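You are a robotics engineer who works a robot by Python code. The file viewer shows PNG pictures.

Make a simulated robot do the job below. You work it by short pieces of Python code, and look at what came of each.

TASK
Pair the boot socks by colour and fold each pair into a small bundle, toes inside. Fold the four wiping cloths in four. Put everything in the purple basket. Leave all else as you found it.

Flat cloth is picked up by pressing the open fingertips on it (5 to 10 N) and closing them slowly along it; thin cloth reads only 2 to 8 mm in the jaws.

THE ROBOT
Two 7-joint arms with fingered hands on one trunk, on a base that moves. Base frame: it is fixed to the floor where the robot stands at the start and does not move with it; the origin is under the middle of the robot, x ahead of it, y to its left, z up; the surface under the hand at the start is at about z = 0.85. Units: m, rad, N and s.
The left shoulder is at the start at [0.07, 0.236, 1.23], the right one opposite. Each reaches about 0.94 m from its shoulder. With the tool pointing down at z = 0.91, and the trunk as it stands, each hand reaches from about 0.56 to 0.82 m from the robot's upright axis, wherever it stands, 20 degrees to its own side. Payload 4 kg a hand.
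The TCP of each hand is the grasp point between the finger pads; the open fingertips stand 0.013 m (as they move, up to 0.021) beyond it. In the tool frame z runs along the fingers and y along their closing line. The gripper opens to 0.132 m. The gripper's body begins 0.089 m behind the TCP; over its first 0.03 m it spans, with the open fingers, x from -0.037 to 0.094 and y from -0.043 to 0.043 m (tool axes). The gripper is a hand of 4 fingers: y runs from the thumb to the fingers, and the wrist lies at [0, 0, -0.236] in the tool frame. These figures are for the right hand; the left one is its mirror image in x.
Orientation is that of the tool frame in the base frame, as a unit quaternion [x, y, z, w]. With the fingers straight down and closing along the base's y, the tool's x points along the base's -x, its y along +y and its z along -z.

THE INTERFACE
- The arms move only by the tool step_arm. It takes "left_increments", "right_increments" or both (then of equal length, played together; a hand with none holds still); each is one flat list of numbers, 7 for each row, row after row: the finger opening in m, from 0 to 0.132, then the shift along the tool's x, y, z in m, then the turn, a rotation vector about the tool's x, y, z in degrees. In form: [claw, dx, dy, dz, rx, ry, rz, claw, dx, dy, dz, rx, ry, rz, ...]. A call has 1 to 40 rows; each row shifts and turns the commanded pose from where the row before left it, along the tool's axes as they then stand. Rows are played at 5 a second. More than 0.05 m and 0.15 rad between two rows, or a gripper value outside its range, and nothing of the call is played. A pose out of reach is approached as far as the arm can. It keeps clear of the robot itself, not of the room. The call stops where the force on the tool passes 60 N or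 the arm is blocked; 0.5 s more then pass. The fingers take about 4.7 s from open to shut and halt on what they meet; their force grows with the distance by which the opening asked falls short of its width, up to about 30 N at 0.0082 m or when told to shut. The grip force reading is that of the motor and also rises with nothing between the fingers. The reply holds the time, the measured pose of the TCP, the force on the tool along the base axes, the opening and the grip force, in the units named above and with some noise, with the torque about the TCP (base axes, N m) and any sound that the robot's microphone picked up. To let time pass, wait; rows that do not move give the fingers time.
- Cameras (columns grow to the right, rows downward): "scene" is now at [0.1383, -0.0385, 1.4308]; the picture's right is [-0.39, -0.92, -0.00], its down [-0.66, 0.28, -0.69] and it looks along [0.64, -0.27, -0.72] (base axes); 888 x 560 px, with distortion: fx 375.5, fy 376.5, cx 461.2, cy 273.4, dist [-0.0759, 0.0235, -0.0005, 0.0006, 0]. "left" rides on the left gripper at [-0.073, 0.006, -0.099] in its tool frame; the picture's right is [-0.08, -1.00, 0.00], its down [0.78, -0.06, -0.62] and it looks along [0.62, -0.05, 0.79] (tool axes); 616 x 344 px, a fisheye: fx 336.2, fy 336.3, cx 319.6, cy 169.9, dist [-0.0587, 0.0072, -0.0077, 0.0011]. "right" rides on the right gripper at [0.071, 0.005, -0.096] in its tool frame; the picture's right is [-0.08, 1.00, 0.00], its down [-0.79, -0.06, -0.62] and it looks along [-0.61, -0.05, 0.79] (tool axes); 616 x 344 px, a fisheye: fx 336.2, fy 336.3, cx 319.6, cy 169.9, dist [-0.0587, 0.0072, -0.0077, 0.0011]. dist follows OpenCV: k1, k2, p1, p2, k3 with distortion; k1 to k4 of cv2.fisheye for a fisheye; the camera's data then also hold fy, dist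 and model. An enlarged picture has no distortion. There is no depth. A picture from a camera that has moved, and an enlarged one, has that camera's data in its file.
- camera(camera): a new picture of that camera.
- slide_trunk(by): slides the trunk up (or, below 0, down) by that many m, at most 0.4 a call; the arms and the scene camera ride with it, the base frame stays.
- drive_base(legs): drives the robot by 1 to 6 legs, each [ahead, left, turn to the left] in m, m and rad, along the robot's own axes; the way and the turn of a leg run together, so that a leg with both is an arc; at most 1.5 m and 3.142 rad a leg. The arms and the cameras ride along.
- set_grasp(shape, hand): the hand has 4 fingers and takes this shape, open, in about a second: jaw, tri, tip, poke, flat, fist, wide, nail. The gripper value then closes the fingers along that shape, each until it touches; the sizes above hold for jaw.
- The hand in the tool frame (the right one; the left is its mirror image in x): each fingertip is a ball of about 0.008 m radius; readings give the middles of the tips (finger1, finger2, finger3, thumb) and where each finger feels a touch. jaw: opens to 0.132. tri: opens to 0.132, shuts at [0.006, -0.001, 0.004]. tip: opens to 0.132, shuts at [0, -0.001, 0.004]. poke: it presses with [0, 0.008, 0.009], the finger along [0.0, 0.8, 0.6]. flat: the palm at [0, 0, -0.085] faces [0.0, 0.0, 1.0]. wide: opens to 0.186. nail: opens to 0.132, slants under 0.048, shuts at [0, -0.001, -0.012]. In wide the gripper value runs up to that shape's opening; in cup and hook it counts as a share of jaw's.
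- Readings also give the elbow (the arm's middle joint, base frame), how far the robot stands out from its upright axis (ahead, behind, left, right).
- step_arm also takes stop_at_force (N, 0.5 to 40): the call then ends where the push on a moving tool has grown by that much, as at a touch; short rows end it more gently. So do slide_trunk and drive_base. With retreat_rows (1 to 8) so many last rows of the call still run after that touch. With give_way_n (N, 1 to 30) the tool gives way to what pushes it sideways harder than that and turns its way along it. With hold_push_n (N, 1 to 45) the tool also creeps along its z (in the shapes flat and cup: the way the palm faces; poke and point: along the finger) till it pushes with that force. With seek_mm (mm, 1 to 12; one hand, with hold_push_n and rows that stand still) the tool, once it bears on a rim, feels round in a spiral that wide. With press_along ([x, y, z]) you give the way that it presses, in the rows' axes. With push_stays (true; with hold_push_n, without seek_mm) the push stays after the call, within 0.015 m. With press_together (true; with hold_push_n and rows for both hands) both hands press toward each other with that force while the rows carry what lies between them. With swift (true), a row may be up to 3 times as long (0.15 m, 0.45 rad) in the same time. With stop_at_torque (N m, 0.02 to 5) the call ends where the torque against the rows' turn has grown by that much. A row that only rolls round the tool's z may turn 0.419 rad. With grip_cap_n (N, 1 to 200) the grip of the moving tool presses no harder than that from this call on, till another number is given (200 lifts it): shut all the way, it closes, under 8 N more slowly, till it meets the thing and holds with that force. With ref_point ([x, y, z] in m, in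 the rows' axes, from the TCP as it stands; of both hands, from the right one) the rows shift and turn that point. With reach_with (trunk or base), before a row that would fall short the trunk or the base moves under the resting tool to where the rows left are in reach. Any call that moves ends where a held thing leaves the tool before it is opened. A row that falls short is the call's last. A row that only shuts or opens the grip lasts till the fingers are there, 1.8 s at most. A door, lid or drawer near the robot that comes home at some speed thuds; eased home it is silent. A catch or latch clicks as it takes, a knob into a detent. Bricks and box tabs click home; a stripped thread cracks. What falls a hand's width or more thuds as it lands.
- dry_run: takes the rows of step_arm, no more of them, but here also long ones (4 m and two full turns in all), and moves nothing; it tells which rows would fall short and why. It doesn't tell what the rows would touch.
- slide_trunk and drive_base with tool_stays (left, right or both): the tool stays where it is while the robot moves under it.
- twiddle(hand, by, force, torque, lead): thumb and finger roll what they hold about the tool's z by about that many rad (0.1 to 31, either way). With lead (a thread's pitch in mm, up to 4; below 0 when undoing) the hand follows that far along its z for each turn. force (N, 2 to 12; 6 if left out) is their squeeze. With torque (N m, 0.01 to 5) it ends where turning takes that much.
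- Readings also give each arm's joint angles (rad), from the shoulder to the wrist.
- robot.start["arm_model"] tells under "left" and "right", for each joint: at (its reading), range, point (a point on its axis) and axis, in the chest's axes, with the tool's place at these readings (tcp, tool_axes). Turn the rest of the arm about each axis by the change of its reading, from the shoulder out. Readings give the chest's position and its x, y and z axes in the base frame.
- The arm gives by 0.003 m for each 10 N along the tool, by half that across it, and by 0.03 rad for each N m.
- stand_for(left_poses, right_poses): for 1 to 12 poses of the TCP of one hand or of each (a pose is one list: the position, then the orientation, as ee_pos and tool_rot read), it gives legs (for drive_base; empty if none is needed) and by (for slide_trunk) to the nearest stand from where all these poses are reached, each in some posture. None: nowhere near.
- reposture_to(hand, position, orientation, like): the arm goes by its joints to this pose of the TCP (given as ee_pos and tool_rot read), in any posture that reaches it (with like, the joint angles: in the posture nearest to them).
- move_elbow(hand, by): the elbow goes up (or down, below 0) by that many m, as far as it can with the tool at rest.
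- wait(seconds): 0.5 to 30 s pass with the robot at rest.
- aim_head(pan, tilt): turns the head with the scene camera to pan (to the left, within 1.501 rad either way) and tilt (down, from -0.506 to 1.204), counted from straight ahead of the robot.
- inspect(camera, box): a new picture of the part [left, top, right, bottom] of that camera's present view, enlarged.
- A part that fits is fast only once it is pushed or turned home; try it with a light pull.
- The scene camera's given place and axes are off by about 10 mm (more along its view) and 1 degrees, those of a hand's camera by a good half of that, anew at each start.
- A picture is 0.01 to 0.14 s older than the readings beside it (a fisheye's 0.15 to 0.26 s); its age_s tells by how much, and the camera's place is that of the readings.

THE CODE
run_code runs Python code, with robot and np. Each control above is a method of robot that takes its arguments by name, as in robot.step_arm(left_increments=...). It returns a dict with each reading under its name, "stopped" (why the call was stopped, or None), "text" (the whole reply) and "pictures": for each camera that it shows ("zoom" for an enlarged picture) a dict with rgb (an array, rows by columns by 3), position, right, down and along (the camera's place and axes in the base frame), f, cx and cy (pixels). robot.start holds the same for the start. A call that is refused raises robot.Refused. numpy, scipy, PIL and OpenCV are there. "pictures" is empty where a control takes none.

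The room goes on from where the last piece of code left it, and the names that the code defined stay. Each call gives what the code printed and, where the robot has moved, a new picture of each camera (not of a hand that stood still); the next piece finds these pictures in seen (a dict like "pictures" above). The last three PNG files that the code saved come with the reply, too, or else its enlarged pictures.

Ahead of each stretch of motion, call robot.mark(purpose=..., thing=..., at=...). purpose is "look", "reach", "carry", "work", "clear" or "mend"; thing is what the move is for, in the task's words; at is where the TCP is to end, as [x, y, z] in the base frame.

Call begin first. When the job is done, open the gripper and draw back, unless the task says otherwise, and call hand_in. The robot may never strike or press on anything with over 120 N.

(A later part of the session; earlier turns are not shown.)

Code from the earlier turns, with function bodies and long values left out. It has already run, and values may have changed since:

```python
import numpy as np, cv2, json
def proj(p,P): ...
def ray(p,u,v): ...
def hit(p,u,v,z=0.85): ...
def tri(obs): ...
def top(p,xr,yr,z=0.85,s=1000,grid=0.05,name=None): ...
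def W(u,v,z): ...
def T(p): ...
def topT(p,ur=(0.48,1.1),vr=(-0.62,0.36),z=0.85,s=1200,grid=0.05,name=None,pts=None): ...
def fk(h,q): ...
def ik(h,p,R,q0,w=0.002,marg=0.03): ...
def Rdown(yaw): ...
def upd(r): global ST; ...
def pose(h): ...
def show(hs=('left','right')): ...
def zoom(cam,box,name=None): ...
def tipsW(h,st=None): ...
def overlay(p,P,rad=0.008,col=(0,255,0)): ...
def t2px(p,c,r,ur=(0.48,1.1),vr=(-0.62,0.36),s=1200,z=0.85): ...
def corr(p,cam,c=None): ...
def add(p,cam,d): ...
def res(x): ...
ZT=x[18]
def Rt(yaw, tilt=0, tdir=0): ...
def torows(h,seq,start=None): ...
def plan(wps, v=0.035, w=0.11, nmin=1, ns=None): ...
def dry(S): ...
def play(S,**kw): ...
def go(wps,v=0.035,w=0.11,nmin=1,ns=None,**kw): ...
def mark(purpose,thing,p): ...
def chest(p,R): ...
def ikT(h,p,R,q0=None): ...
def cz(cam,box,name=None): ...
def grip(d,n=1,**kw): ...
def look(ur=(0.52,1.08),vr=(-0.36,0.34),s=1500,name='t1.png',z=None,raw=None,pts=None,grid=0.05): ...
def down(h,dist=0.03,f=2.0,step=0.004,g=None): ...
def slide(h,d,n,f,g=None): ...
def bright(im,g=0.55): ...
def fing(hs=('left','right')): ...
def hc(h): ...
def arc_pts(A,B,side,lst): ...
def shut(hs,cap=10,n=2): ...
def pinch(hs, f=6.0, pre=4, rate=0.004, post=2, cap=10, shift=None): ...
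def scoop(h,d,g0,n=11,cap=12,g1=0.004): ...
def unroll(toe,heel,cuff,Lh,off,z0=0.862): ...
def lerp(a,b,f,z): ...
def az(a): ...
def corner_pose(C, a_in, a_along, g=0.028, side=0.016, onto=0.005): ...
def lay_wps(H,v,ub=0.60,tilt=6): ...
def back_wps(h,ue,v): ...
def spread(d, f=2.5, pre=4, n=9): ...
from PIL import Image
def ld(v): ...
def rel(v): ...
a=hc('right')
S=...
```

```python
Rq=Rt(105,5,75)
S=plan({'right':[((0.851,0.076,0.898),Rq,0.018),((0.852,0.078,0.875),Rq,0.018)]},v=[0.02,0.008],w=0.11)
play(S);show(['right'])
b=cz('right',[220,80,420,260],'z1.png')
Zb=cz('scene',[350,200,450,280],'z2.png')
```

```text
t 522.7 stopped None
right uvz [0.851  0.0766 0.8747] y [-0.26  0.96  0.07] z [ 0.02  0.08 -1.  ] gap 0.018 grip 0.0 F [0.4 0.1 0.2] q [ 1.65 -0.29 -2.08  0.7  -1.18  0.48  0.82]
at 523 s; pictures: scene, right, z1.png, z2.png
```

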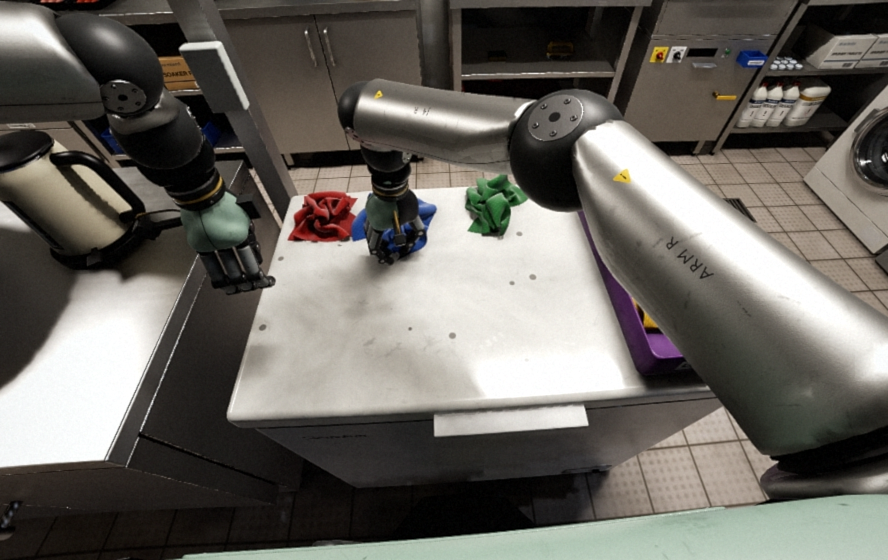

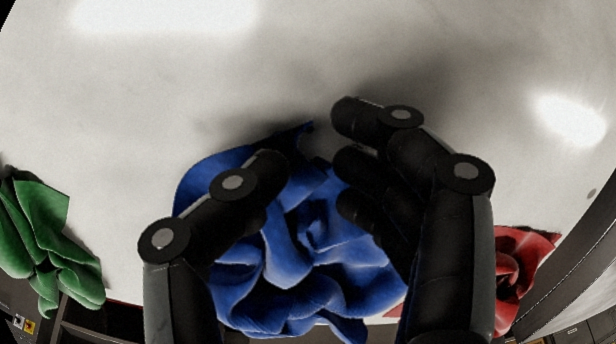

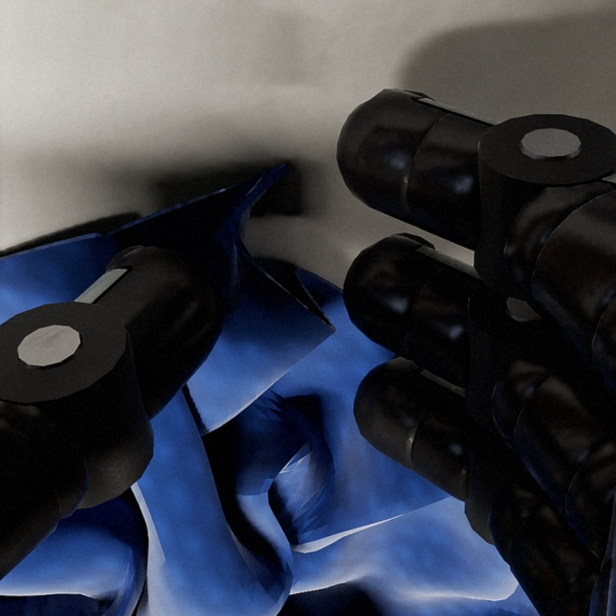

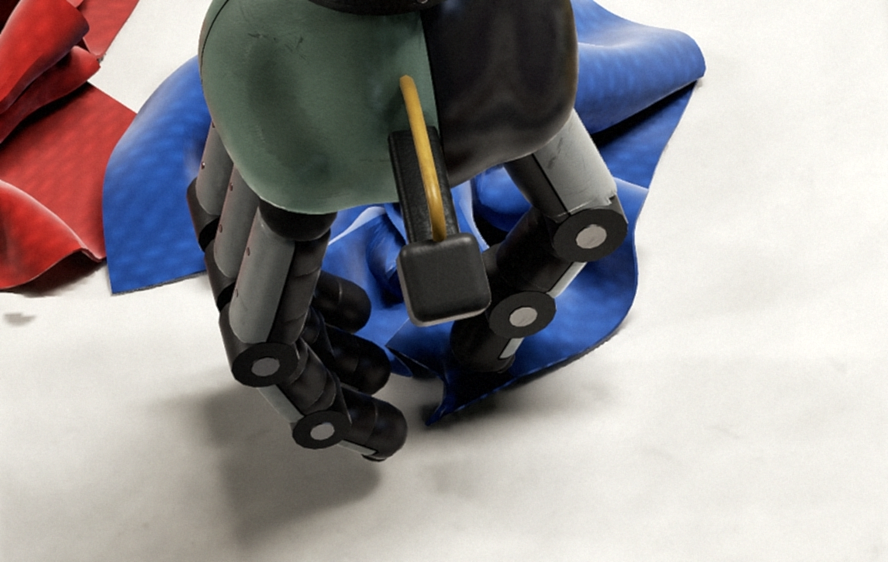

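```python
go({'right':[((0.852,0.0745,0.870),Rq,0.018)]},v=0.006)
pinch(['right'],f=4,pre=3,cap=10,shift={'right':-1});show(['right']);fing(['right'])
b=cz('right',[220,80,420,260],'z1.png')
```

```text
t 525.7 stopped None
right uvz [0.8535 0.0699 0.8648] y [-0.26  0.96  0.08] z [ 0.02  0.09 -1.  ] gap 0.0087 grip 10.4 F [-0.3  1.6  5.9] q [ 1.64 -0.26 -2.08  0.7  -1.16  0.46  0.81]
right tips [[23.3, 8.2, 2.9], [0.0, 9.7, 4.0], [-22.5, 8.4, 3.1], [-0.2, -7.1, -0.2]] gap 0.0087 grip 10.4
at 526 s; pictures: scene, right, z1.png
```

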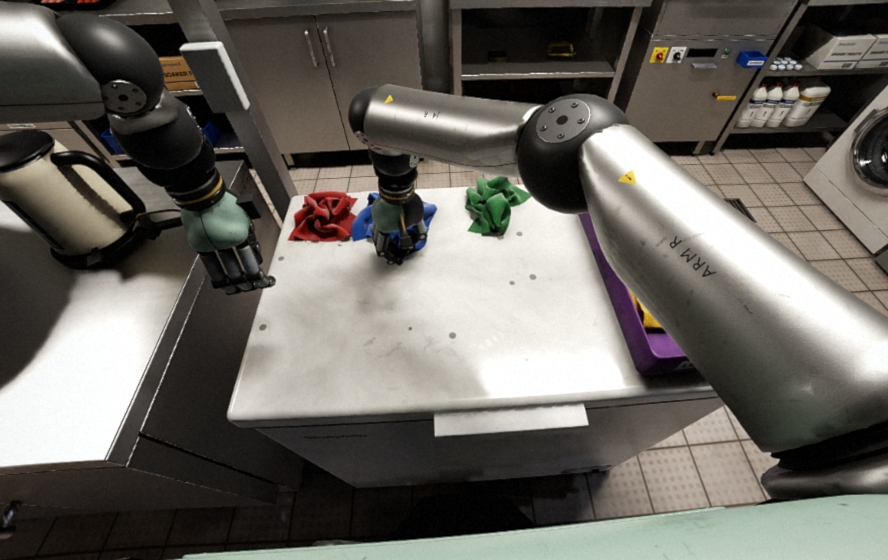

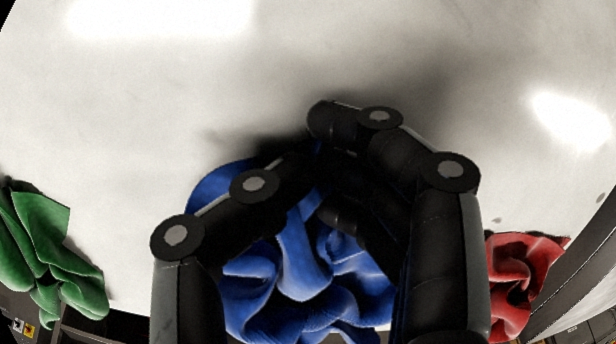

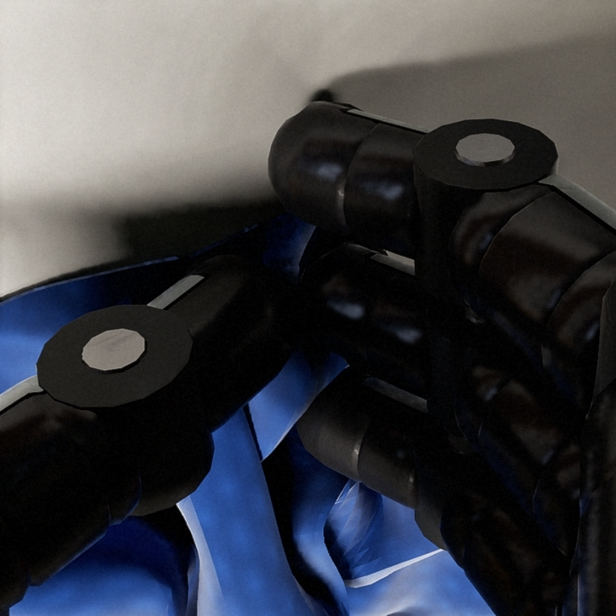

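```python
mark('work','blue wiping cloth',(0.66,-0.10,0.93))
S=plan({'right':[((0.851,0.069,0.884),Rq,0),((0.825,0.062,0.905),Rt(112,4,70),0),((0.76,0.025,0.925),Rt(140,0,0),0),((0.66,-0.10,0.93),Rt(175,6,0),0)]},v=[0.008,0.014,0.02,0.022],w=0.11)
print(dry(S)[:30])
play(S);show(['right'])
Z=look(ur=(0.60,1.04),vr=(-0.22,0.30),s=1500,raw='z1.png')
```

```text
every row is in reach
right fi
t 530.3 stopped None
right uvz [ 0.6605 -0.1011  0.9273] y [-0.99  0.09 -0.11] z [ 0.11 -0.   -0.99] gap 0.0027 grip 10.4 F [ 0.4 -0.1 -0.5] q [ 2.    0.38 -2.04  2.14 -1.13  0.08  0.23]
at 530 s; pictures: scene, right, z1.png, t1.png
```

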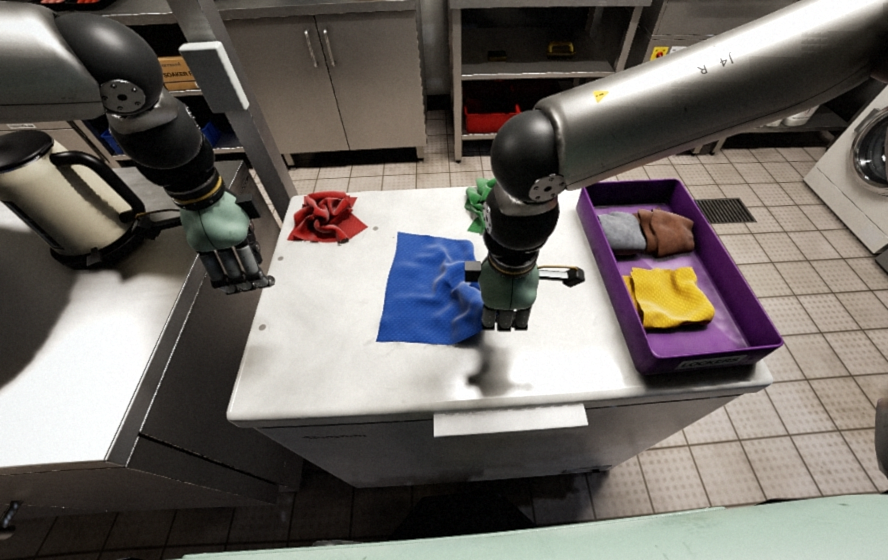

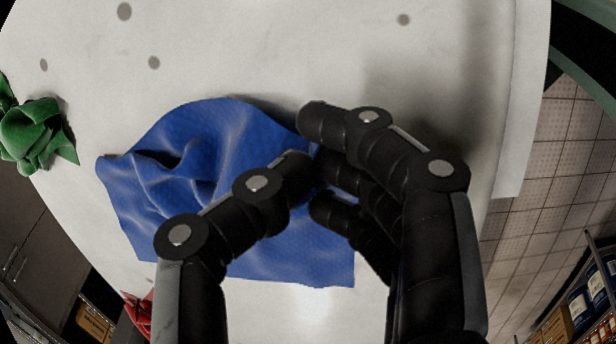

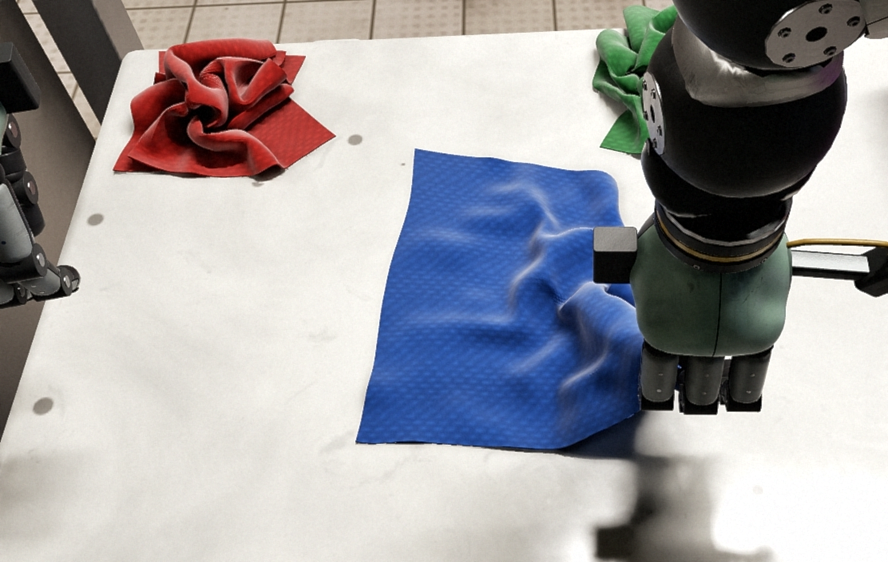

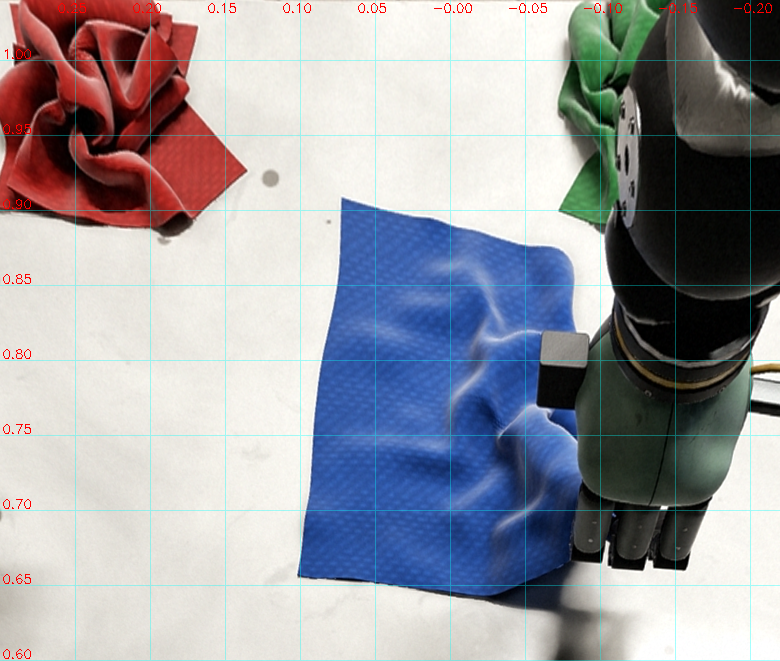

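```python
P=corner_pose((0.656,0.101),-6,-96,g=0.023);print(P)
mark('reach','blue wiping cloth',(P[0],P[1],0.87))
S=plan({'left':[((P[0],P[1]+0.04,0.925),Rt(176),0.023),((P[0],P[1],0.892),Rt(174),0.023),((P[0],P[1],0.872),Rt(174),0.023)]},v=[0.035,0.02,0.008],w=0.11)
print(dry(S)[:30])
play(S);show(['left'])
b=cz('left',[220,60,440,260],'z1.png')
```

```text
[0.67869333 0.0825267  0.        ]
every row is in reach
left fin
t 532.8 stopped None
left uvz [0.6784 0.0819 0.8719] y [-0.99  0.11  0.  ] z [ 0.  0. -1.] gap 0.0216 grip 0.2 F [-0.2 -0.3  0.6] q [ 1.9   0.39 -2.13  1.98 -1.06  0.11 -0.16]
at 533 s; pictures: scene, left, z1.png
```

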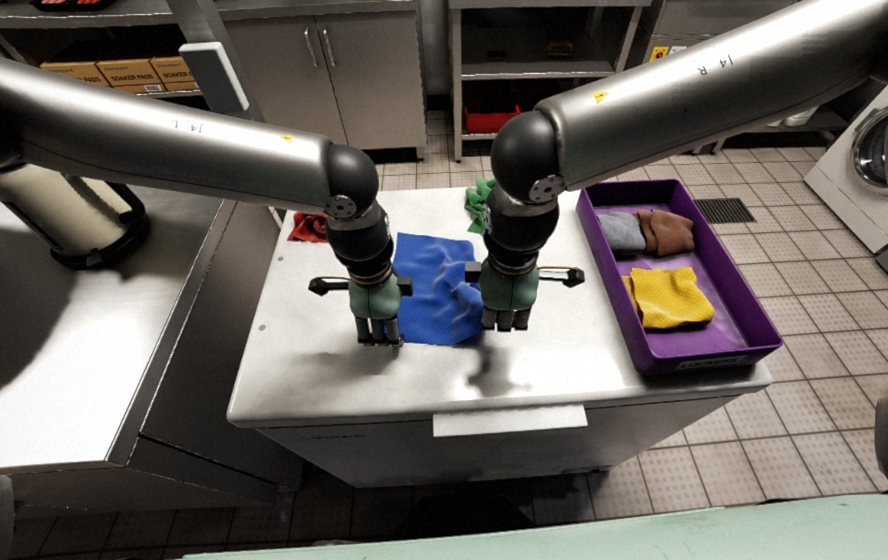

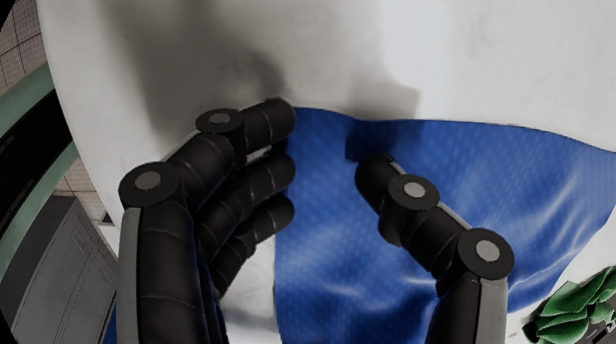

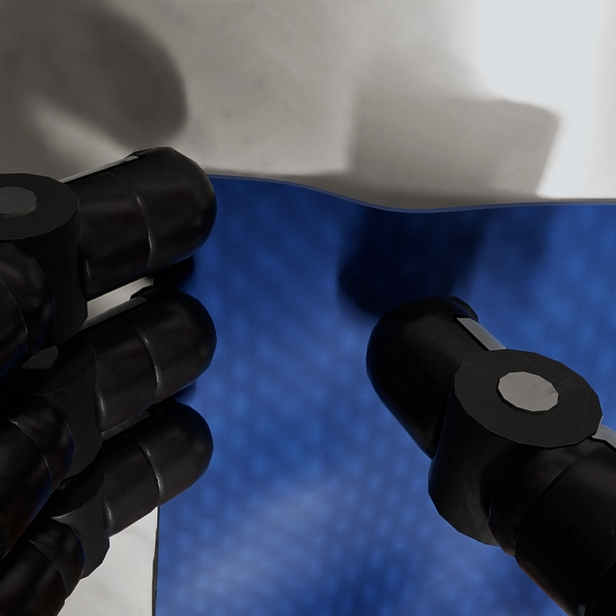

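```python
mark('work','blue wiping cloth',(0.70,0.09,1.125))
pinch(['left'],f=6,pre=3,cap=10,shift={'left':1});show(['left']);fing(['left'])
p,_=pose('left')
go({'left':[((p[0],p[1],p[2]+0.02),None,0)]},v=0.008);show(['left'])
b=cz('left',[220,60,440,260],'z1.png')
```

```text
t 535.3 stopped None
left uvz [0.6691 0.0824 0.8653] y [-0.99  0.11  0.  ] z [ 0.  0. -1.] gap 0.0093 grip 10.0 F [ 0.4 -0.1  6.5] q [ 1.88  0.39 -2.14  2.   -1.05  0.08 -0.14]
left tips [[-22.8, 9.0, 3.5], [0.5, 10.4, 3.2], [23.1, 8.7, 2.9], [-0.2, -7.0, 0.1]] gap 0.0093 grip 10.0
t 536.4 stopped None
left uvz [0.669  0.0833 0.8829] y [-0.99  0.11  0.  ] z [ 0.  0. -1.] gap 0.006 grip 9.9 F [-0.2 -0.2  0.1] q [ 1.91  0.41 -2.12  2.02 -1.08  0.11 -0.13]
at 536 s; pictures: scene, left, z1.png
```

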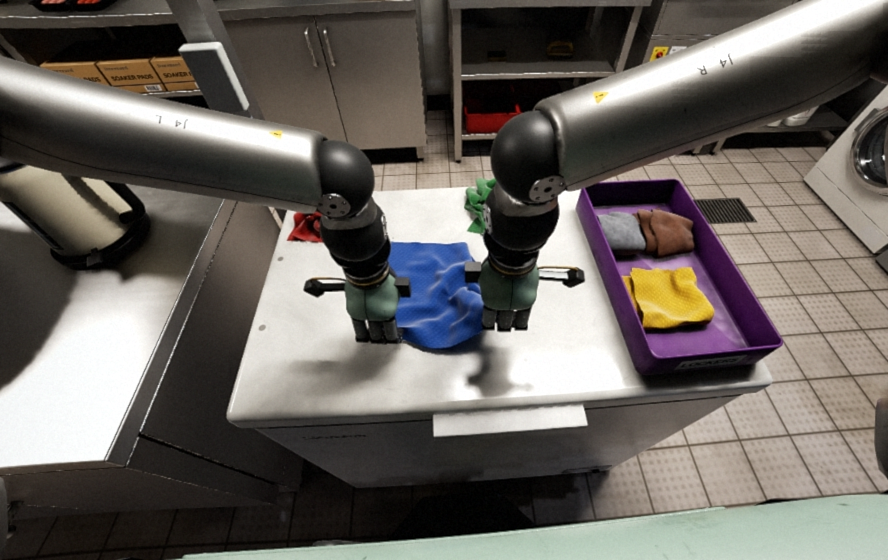

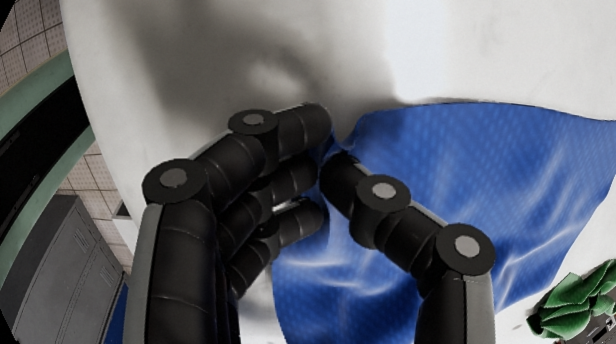

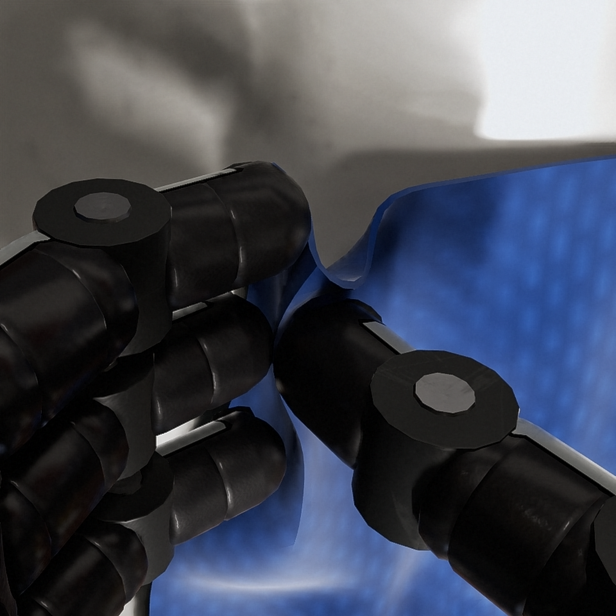

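```python
S=plan({'left':[((0.69,0.092,0.96),Rt(178,3,0),0),((0.74,0.10,1.05),Rt(180,8,0),0),((0.79,0.10,1.125),Rt(180,12,0),0)],
        'right':[((0.69,-0.105,0.97),Rt(178,6,0),0),((0.74,-0.11,1.055),Rt(180,8,0),0),((0.79,-0.11,1.13),Rt(180,12,0),0)]},v=[0.018,0.024,0.022],w=0.11)
print(dry(S)[:200])
if 'every row' in dry(S):
    play(S);show()
    Z=cz('scene',[330,110,580,330],'z1.png')
```

```text
every row is in reach
left fingertips at the last pose, as now bent (base frame): [[0.778, -0.154, 1.121], [0.767, -0.175, 1.118], [0.763, -0.197, 1.121], [0.782, -0.18, 1.125]]
right fingertips at th
t 539.6 stopped None
left uvz [0.7896 0.0991 1.1254] y [-0.98  0.   -0.21] z [ 0.21  0.   -0.98] gap 0.0042 grip 10.3 F [-0.  -0.2  0.5] q [ 2.35  0.39 -2.07  1.73 -1.23  0.48 -0.29]
right uvz [ 0.7889 -0.1095  1.1306] y [-0.98 -0.   -0.21] z [ 0.21 -0.01 -0.98] gap 0.0006 grip 10.1 F [-0.1 -0.3 -0.1] q [ 2.36  0.32 -2.05  1.7  -1.23  0.5  -0.23]
at 540 s; pictures: scene, right, left, z1.png
```

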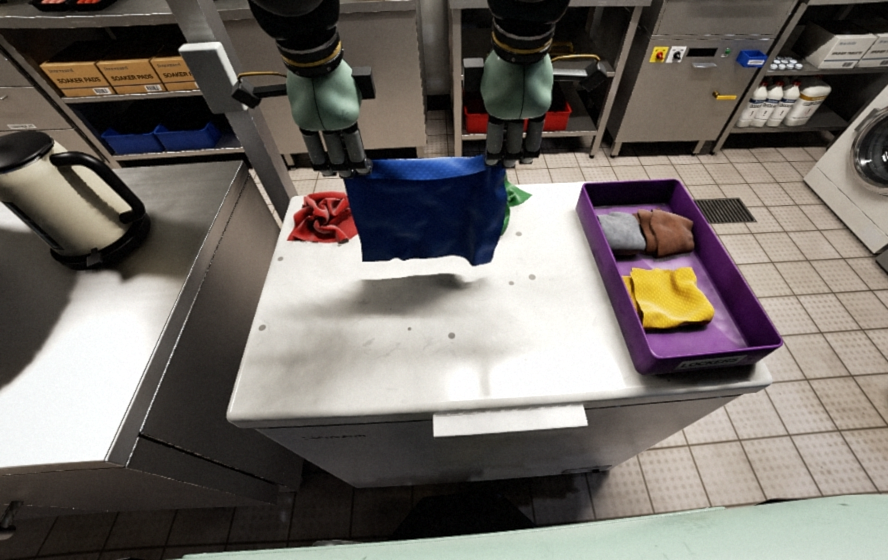

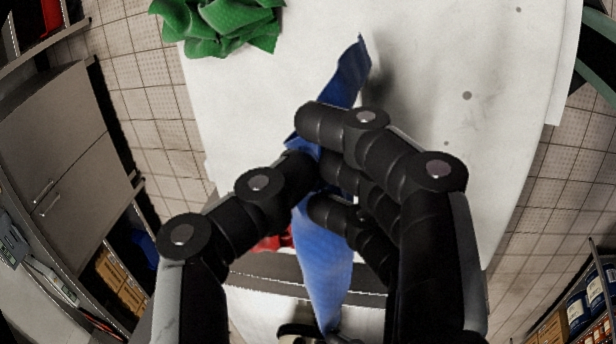

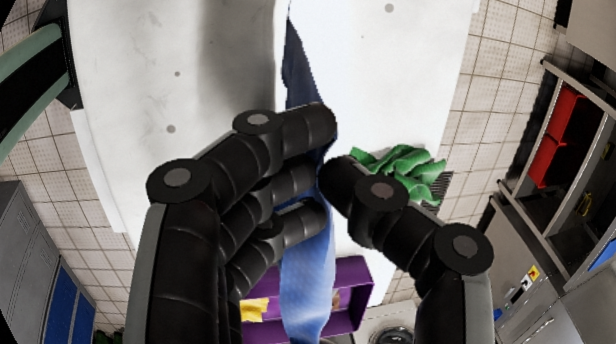

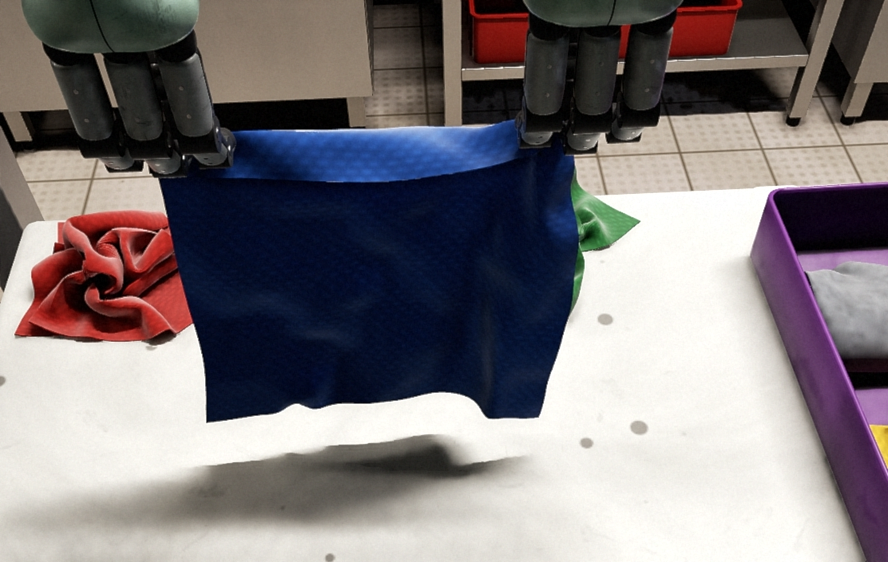

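```python
Rp=corr(seen['right'],'right');Lp=corr(seen['left'],'left')
X,e=tri([(Z,539,417),(Rp,360,35)]);print(X,T(X) if False else '',e)
def hitu(p,x,y,u):
    d=ray(p,x,y);o=np.array(p['position']);return o+d*(u-o[0])/d[0]
print(hitu(Z,207,421,0.775),hitu(Z,207,421,0.785),hitu(Z,350,405,0.785))
```

```text
[ 0.70835637 -0.3702509   0.86059122]  [0.009858722596486675, 0.009858722596486517]
[ 0.775      -0.14455438  0.88878862] [ 0.785      -0.14453436  0.87659382] [ 0.785      -0.25218049  0.83891812]
at 540 s; pictures: none, as the robot has not moved
```

```python
def hitu(p,x,y,u):
    o=T(np.array(p['position']));d=T(np.array(p['position'])+ray(p,x,y))-o;return o+d*(u-o[0])/d[0]
print(T(X))
for u in (0.775,0.785,0.795): print(hitu(Z,207,421,u).round(3),hitu(Z,539,417,u).round(3))
a=cz('right',[310,10,400,110],'z2.png');b=cz('left',[250,0,340,100],'z3.png')
```

```text
[ 0.79236887 -0.10490975  0.86059122]
[0.775 0.129 0.892] [ 0.775 -0.11   0.874]
[0.785 0.133 0.879] [ 0.785 -0.112  0.861]
[0.795 0.136 0.866] [ 0.795 -0.115  0.847]
at 543 s; pictures: z2.png, z3.png
```

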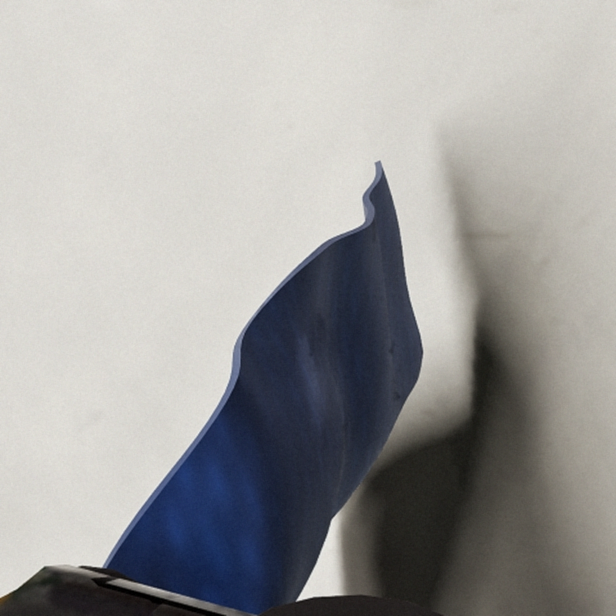

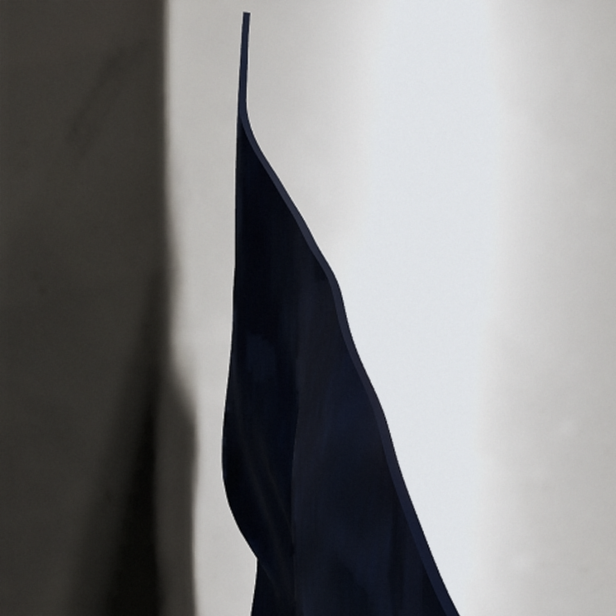

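```python
Z=cz('scene',[330,110,580,330],'z1.png')
X,e=tri([(Z,539,417),(a,379,161)]);print(T(X).round(3),e)
X,e=tri([(Z,207,421),(b,246,13)]);print(T(X).round(3),e)
```

```text
[ 0.784 -0.107  0.868] [0.0055257553000495445, 0.005525755300049564]
[0.799 0.132 0.867] [0.005860630000058806, 0.0058606300000588205]
at 543 s; pictures: z1.png
```

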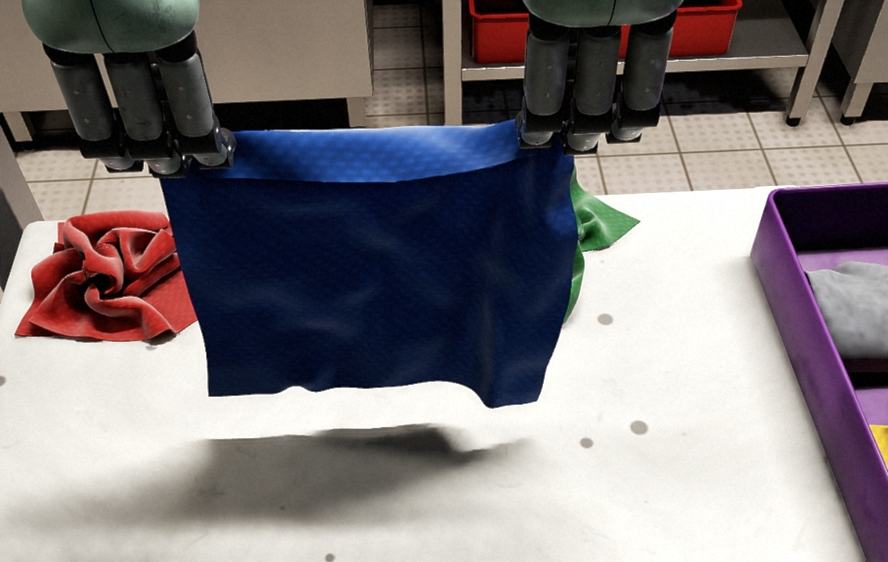

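```python
X,e=tri([(Z,537,402),(a,379,161)]);print(T(X).round(3),e)
X,e=tri([(Z,209,396),(b,246,13)]);print(T(X).round(3),e)
```

```text
[ 0.784 -0.108  0.882] [0.0021050836393932274, 0.0021050836393930942]
[0.799 0.13  0.89 ] [7.921529916318728e-05, 7.921529916309163e-05]
at 543 s; pictures: none, as the robot has not moved
```

```python
def lay2(H,v,ub=0.80):
    return [((ub-0.008,v,ZT+H+0.018),Rt(180,12,0),0),((ub-0.022,v,ZT+H-0.005),Rt(180,12,0),0),((ub-0.09,v,ZT+H-0.058),Rt(180,12,0),0),((ub-0.163,v,ZT+H-0.120),Rt(180,10,0),0)]
mark('work','blue wiping cloth',(0.637,0.107,0.968))
S=plan({'left':lay2(0.235,0.107),'right':lay2(0.249,-0.109)},v=0.018,w=0.11)
print(dry(S)[:200])
if 'every row' in dry(S):
    play(S);show()
    Z=look(ur=(0.58,0.88),vr=(-0.2,0.2),s=2000,raw='z1.png')
```

```text
every row is in reach
left fingertips at the last pose, as now bent (base frame): [[0.639, -0.095, 0.964], [0.626, -0.114, 0.961], [0.623, -0.138, 0.964], [0.642, -0.12, 0.968]]
right fingertips at th
t 546.6 stopped None
left uvz [0.6376 0.1071 0.9679] y [-0.99 -0.   -0.17] z [ 0.17  0.01 -0.99] gap 0.0042 grip 9.6 F [-0.1 -0.5  0.3] q [ 2.17  0.51 -2.08  2.34 -1.11  0.07  0.18]
right uvz [ 0.6373 -0.1078  0.982 ] y [-0.99  0.01 -0.17] z [ 0.17  0.01 -0.99] gap 0.0006 grip 10.3 F [-0.2  0.   0. ] q [ 2.17  0.41 -2.01  2.3  -1.12  0.13  0.27]
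at 547 s; pictures: scene, right, left, z1.png, t1.png
```

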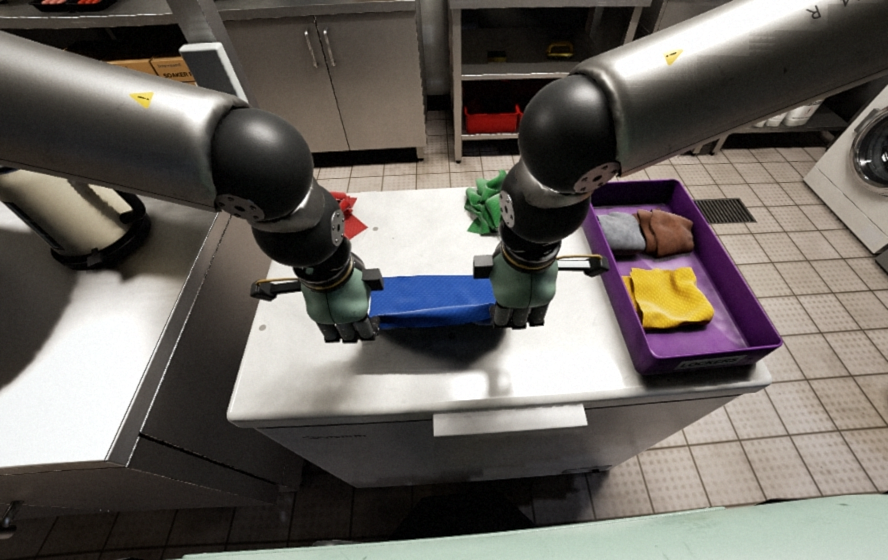

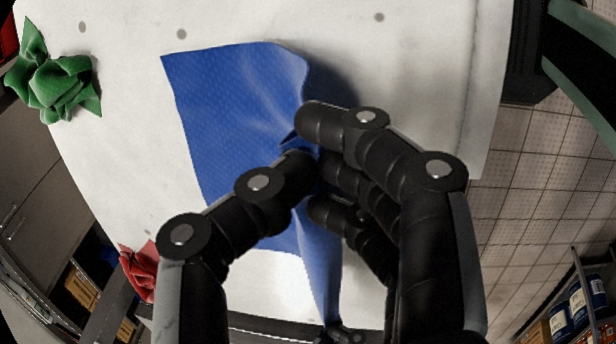

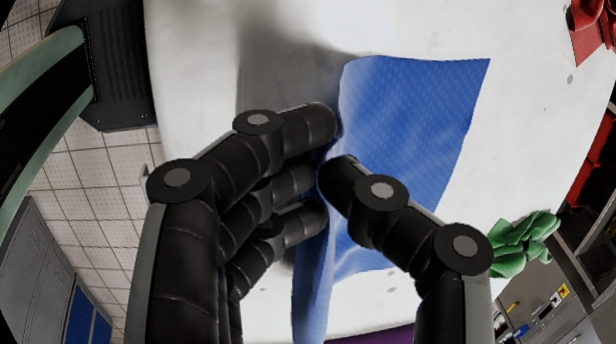

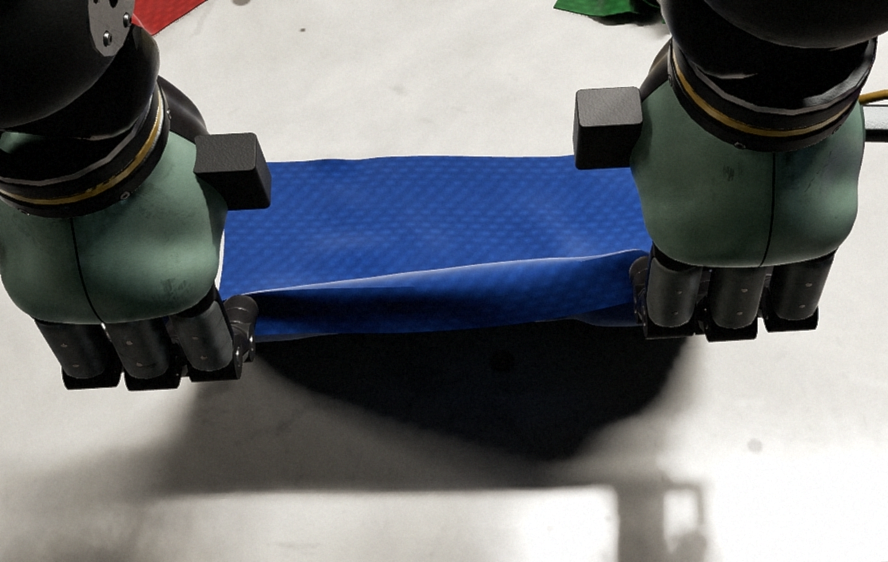

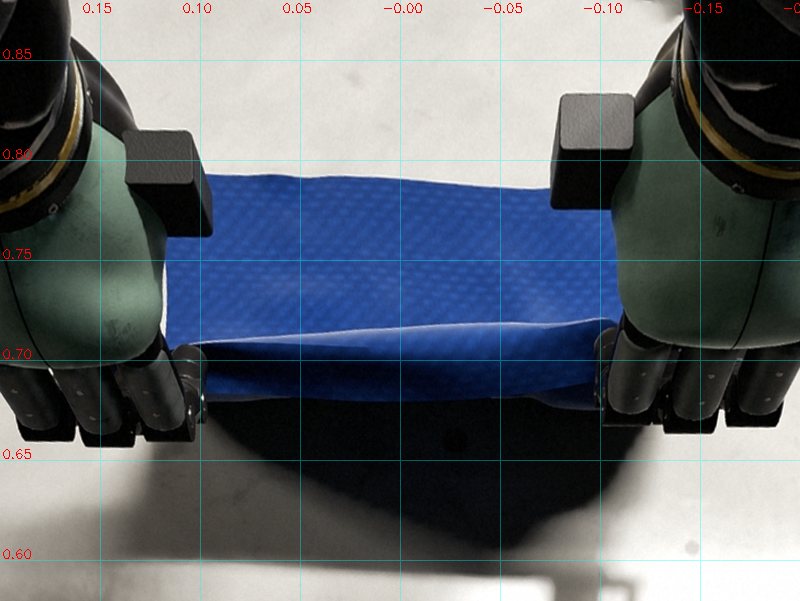

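```python
Rp=hc('right');Lp=hc('left')
cR=T(hit(Rp,161,56,0.856));cL=T(hit(Lp,490,59,0.856));print(cL,cR)
def fold2(h,ue,v):
    p,_=pose(h)
    return [((p[0]+0.35*(ue-p[0]),p[1]*0.6+v*0.4,p[2]-0.004),Rt(180,2,0),0),((p[0]+0.7*(ue-p[0]),v,p[2]-0.030),Rt(180,12,180),0),((ue-0.010,v,ZT+0.052),Rt(180,21,180),0),((ue,v,ZT+0.029),Rt(180,24,180),0)]
S=plan({'left':fold2('left',cL[0]-0.02,cL[1]-0.016),'right':fold2('right',cR[0]-0.007,cR[1]+0.016)},v=[0.018,0.018,0.016,0.01],w=0.09)
print(dry(S)[:200])
if 'every row' in dry(S) and abs(cL[1]-cR[1]-0.25)<0.015:
    mark('work','blue wiping cloth',(cL[0]-0.02,cL[1]-0.016,ZT+0.029))
    play(S);show()
    Z=look(ur=(0.58,0.88),vr=(-0.2,0.2),s=2000,raw='z1.png')
```

```text
[0.79492802 0.1281154  0.856     ] [ 0.79107835 -0.12624454  0.856     ]
every row is in reach
left fingertips at the last pose, as now bent (base frame): [[0.768, -0.138, 0.882], [0.755, -0.157, 0.882], [0.753, -0.181, 0.882], [0.772, -0.163, 0.879]]
right fingertips at t
t 550.3 stopped None
left uvz [0.7749 0.1114 0.8821] y [-0.91  0.    0.4 ] z [-0.4  -0.   -0.91] gap 0.0027 grip 9.9 F [-0.3 -1.1  0.4] q [ 1.81  0.06 -2.41  1.08 -1.2   0.93 -0.67]
right uvz [ 0.785  -0.1103  0.883 ] y [-0.92 -0.01  0.4 ] z [-0.4  -0.   -0.92] gap 0.0003 grip 10.0 F [0.  0.9 0.1] q [ 1.8  -0.05 -2.46  0.98 -1.17  1.01 -0.62]
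at 550 s; pictures: scene, right, left, z1.png, t1.png
```

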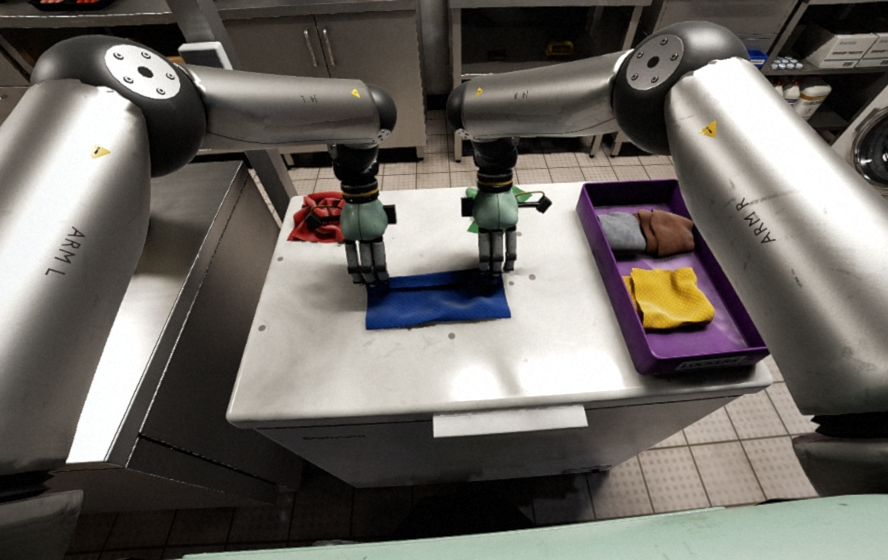

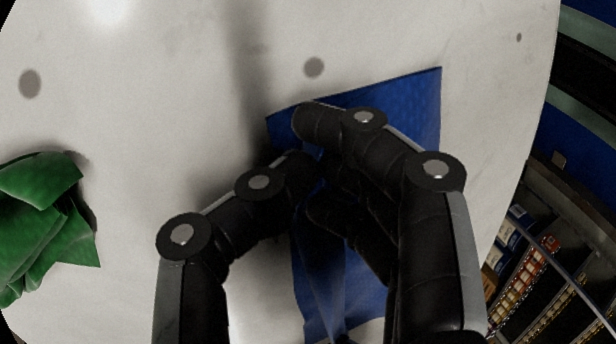

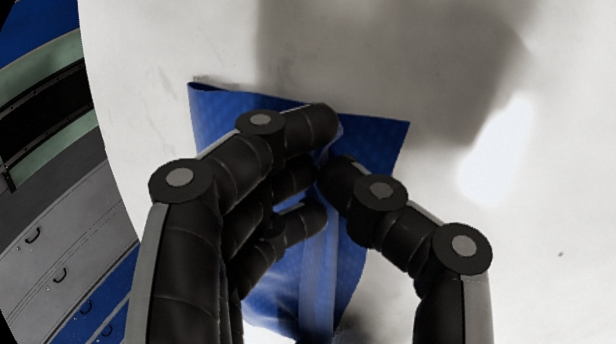

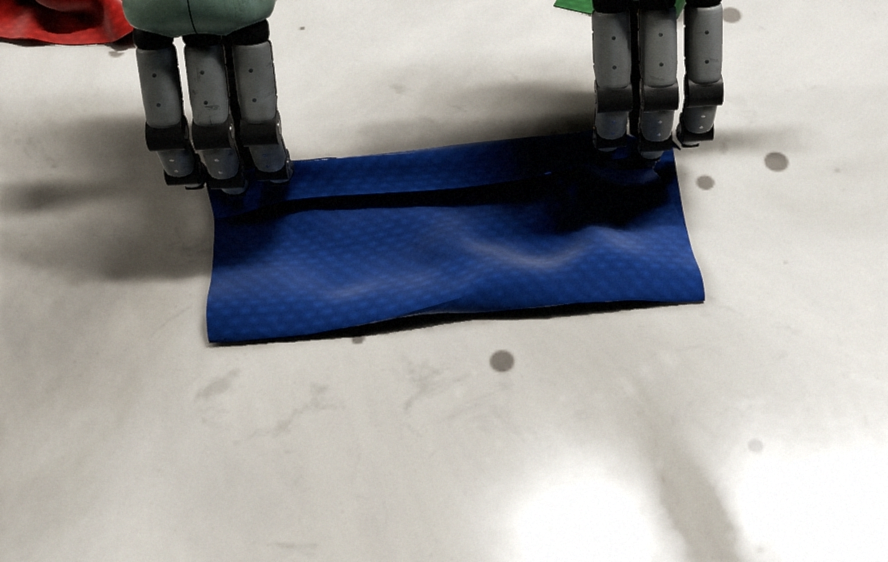

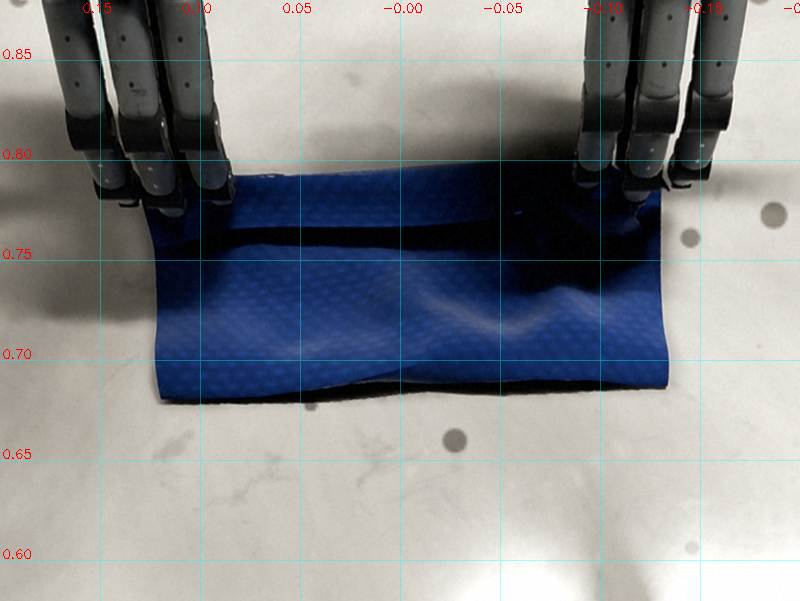

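```python
Rp=hc('right');Lp=hc('left')
print(T(hit(Rp,266,117,0.856)).round(3),T(hit(Rp,441,67,0.858)).round(3));print(T(hit(Lp,410,123,0.856)).round(3),T(hit(Lp,188,84,0.858)).round(3))
a=cz('right',[240,60,420,344],None);b=cz('left',[260,60,440,344],None)
Image.fromarray(np.hstack([bright(a['rgb'],0.55),bright(b['rgb'],0.6)])).save('h.png')
```

```text
[ 0.793 -0.126  0.856] [ 0.697 -0.133  0.858]
[0.8   0.13  0.856] [0.683 0.123 0.858]
at 550 s; pictures: h.png
```

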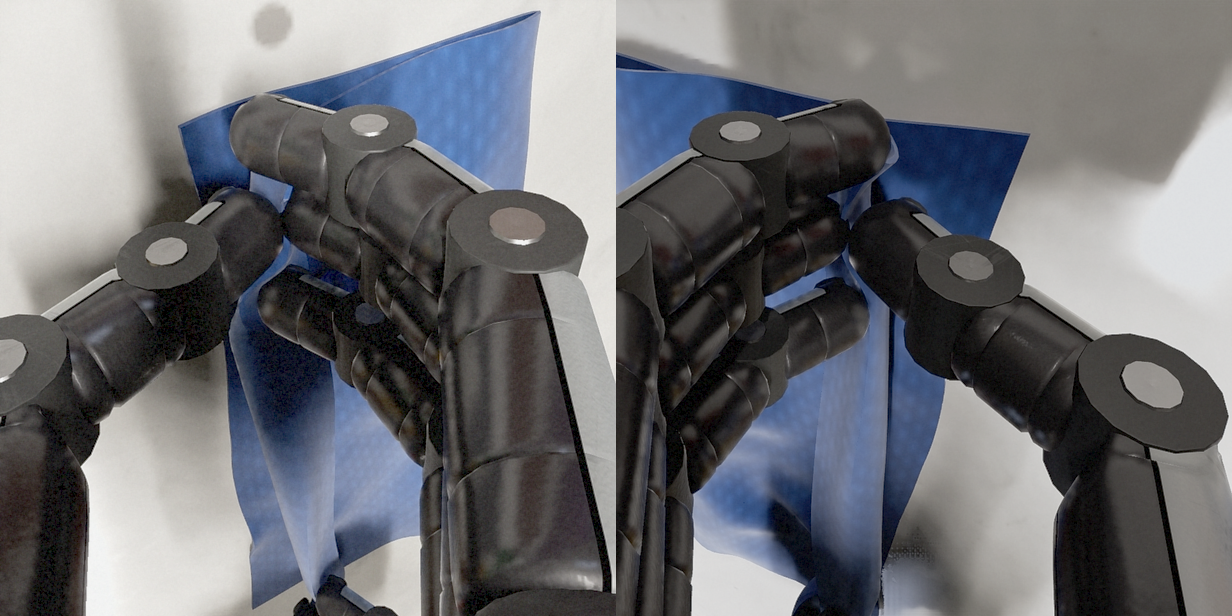

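```python
mark('mend','blue wiping cloth',(0.778,0.112,0.882))
def peel(uc,v,zt): return [((uc+0.08,v,0.945),Rt(180,14,180),0),((uc+0.022,v,zt),Rt(180,0,0),0),((uc-0.02,v,zt-0.012),Rt(180,6,0),0),((uc-0.018,v,0.960),Rt(180,5,0),0)]
S=plan({'left':peel(0.675,0.110,0.978),'right':peel(0.667,-0.110,0.992)},v=[0.018,0.018,0.016,0.012],w=0.1)
print(dry(S)[:30])
play(S);show()
Rp=hc('right');Lp=hc('left')
```

```text
every row is in reach
left fin
t 553.4 stopped None
left uvz [0.6556 0.1108 0.96  ] y [-1.   -0.   -0.08] z [ 0.08  0.   -1.  ] gap 0.0027 grip 9.8 F [-0.5 -2.   0.5] q [ 2.13  0.52 -2.09  2.22 -1.12  0.17  0.05]
right uvz [ 0.649  -0.1097  0.9606] y [-1.    0.   -0.08] z [ 0.08 -0.   -1.  ] gap 0.0003 grip 10.2 F [-0.5  1.3 -0.3] q [ 2.09  0.42 -2.02  2.19 -1.13  0.18  0.16]
at 554 s; pictures: scene, right, left
```

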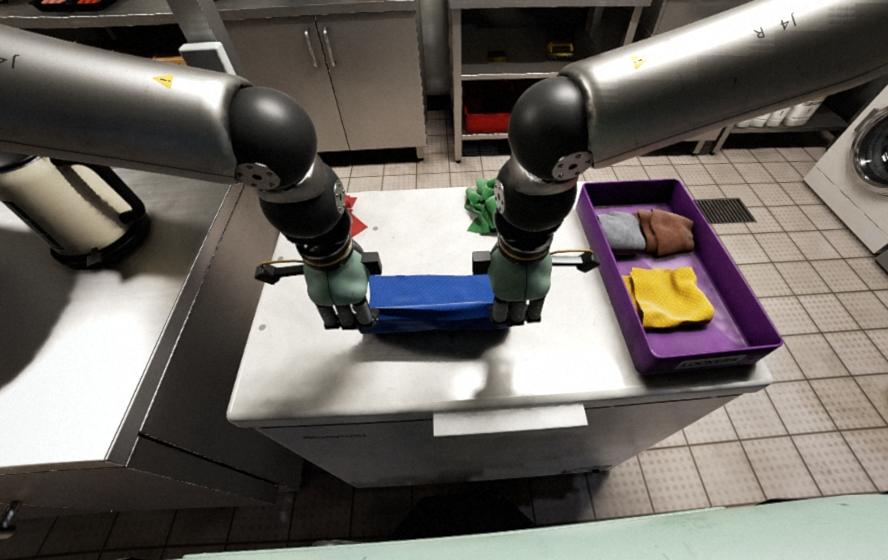

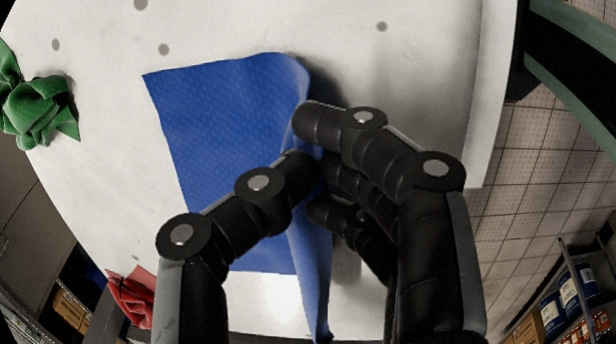

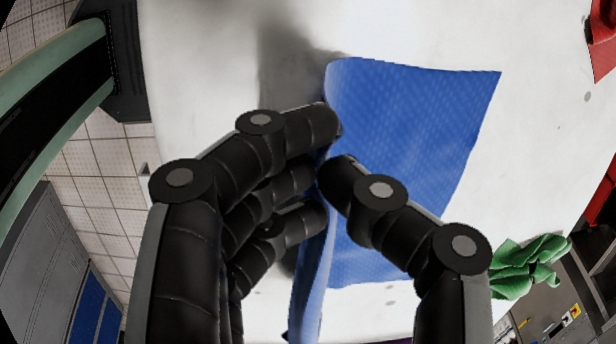

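```python
cR=T(hit(Rp,143,75,0.856));cL=T(hit(Lp,501,72,0.856));print(cL,cR)
def arc(ub,v,tail=0.02):
    uc=ub-0.125
    return [((uc+0.005,v,0.956),Rt(180,0,0),0),((uc+0.05,v,0.942),Rt(180,10,180),0),((uc+0.085,v,0.915),Rt(180,19,180),0),((ub-tail,v,0.882),Rt(180,24,180),0)]
mark('work','blue wiping cloth',(cL[0]-0.02,0.111,0.882))
S=plan({'left':arc(cL[0],0.1105),'right':arc(cR[0],-0.108)},v=[0.014,0.016,0.016,0.012],w=0.09)
print(dry(S)[:30])
play(S);show()
Z=look(ur=(0.58,0.88),vr=(-0.2,0.2),s=2000,raw='z1.png')
```

```text
[0.80061144 0.12825631 0.856     ] [ 0.79005998 -0.12496592  0.856     ]
every row is in reach
left fin
t 556.3 stopped None
left uvz [0.7823 0.11   0.8833] y [-0.92  0.    0.4 ] z [-0.4   0.   -0.92] gap 0.0027 grip 10.2 F [-0.3 -0.4  0.4] q [ 1.8   0.03 -2.43  1.03 -1.22  0.95 -0.7 ]
right uvz [ 0.7702 -0.1074  0.8824] y [-0.92 -0.    0.4 ] z [-0.4  -0.   -0.92] gap 0.0003 grip 9.7 F [-0.2 -0.2 -0.3] q [ 1.8   0.   -2.38  1.07 -1.19  0.94 -0.59]
at 556 s; pictures: scene, right, left, z1.png, t1.png
```

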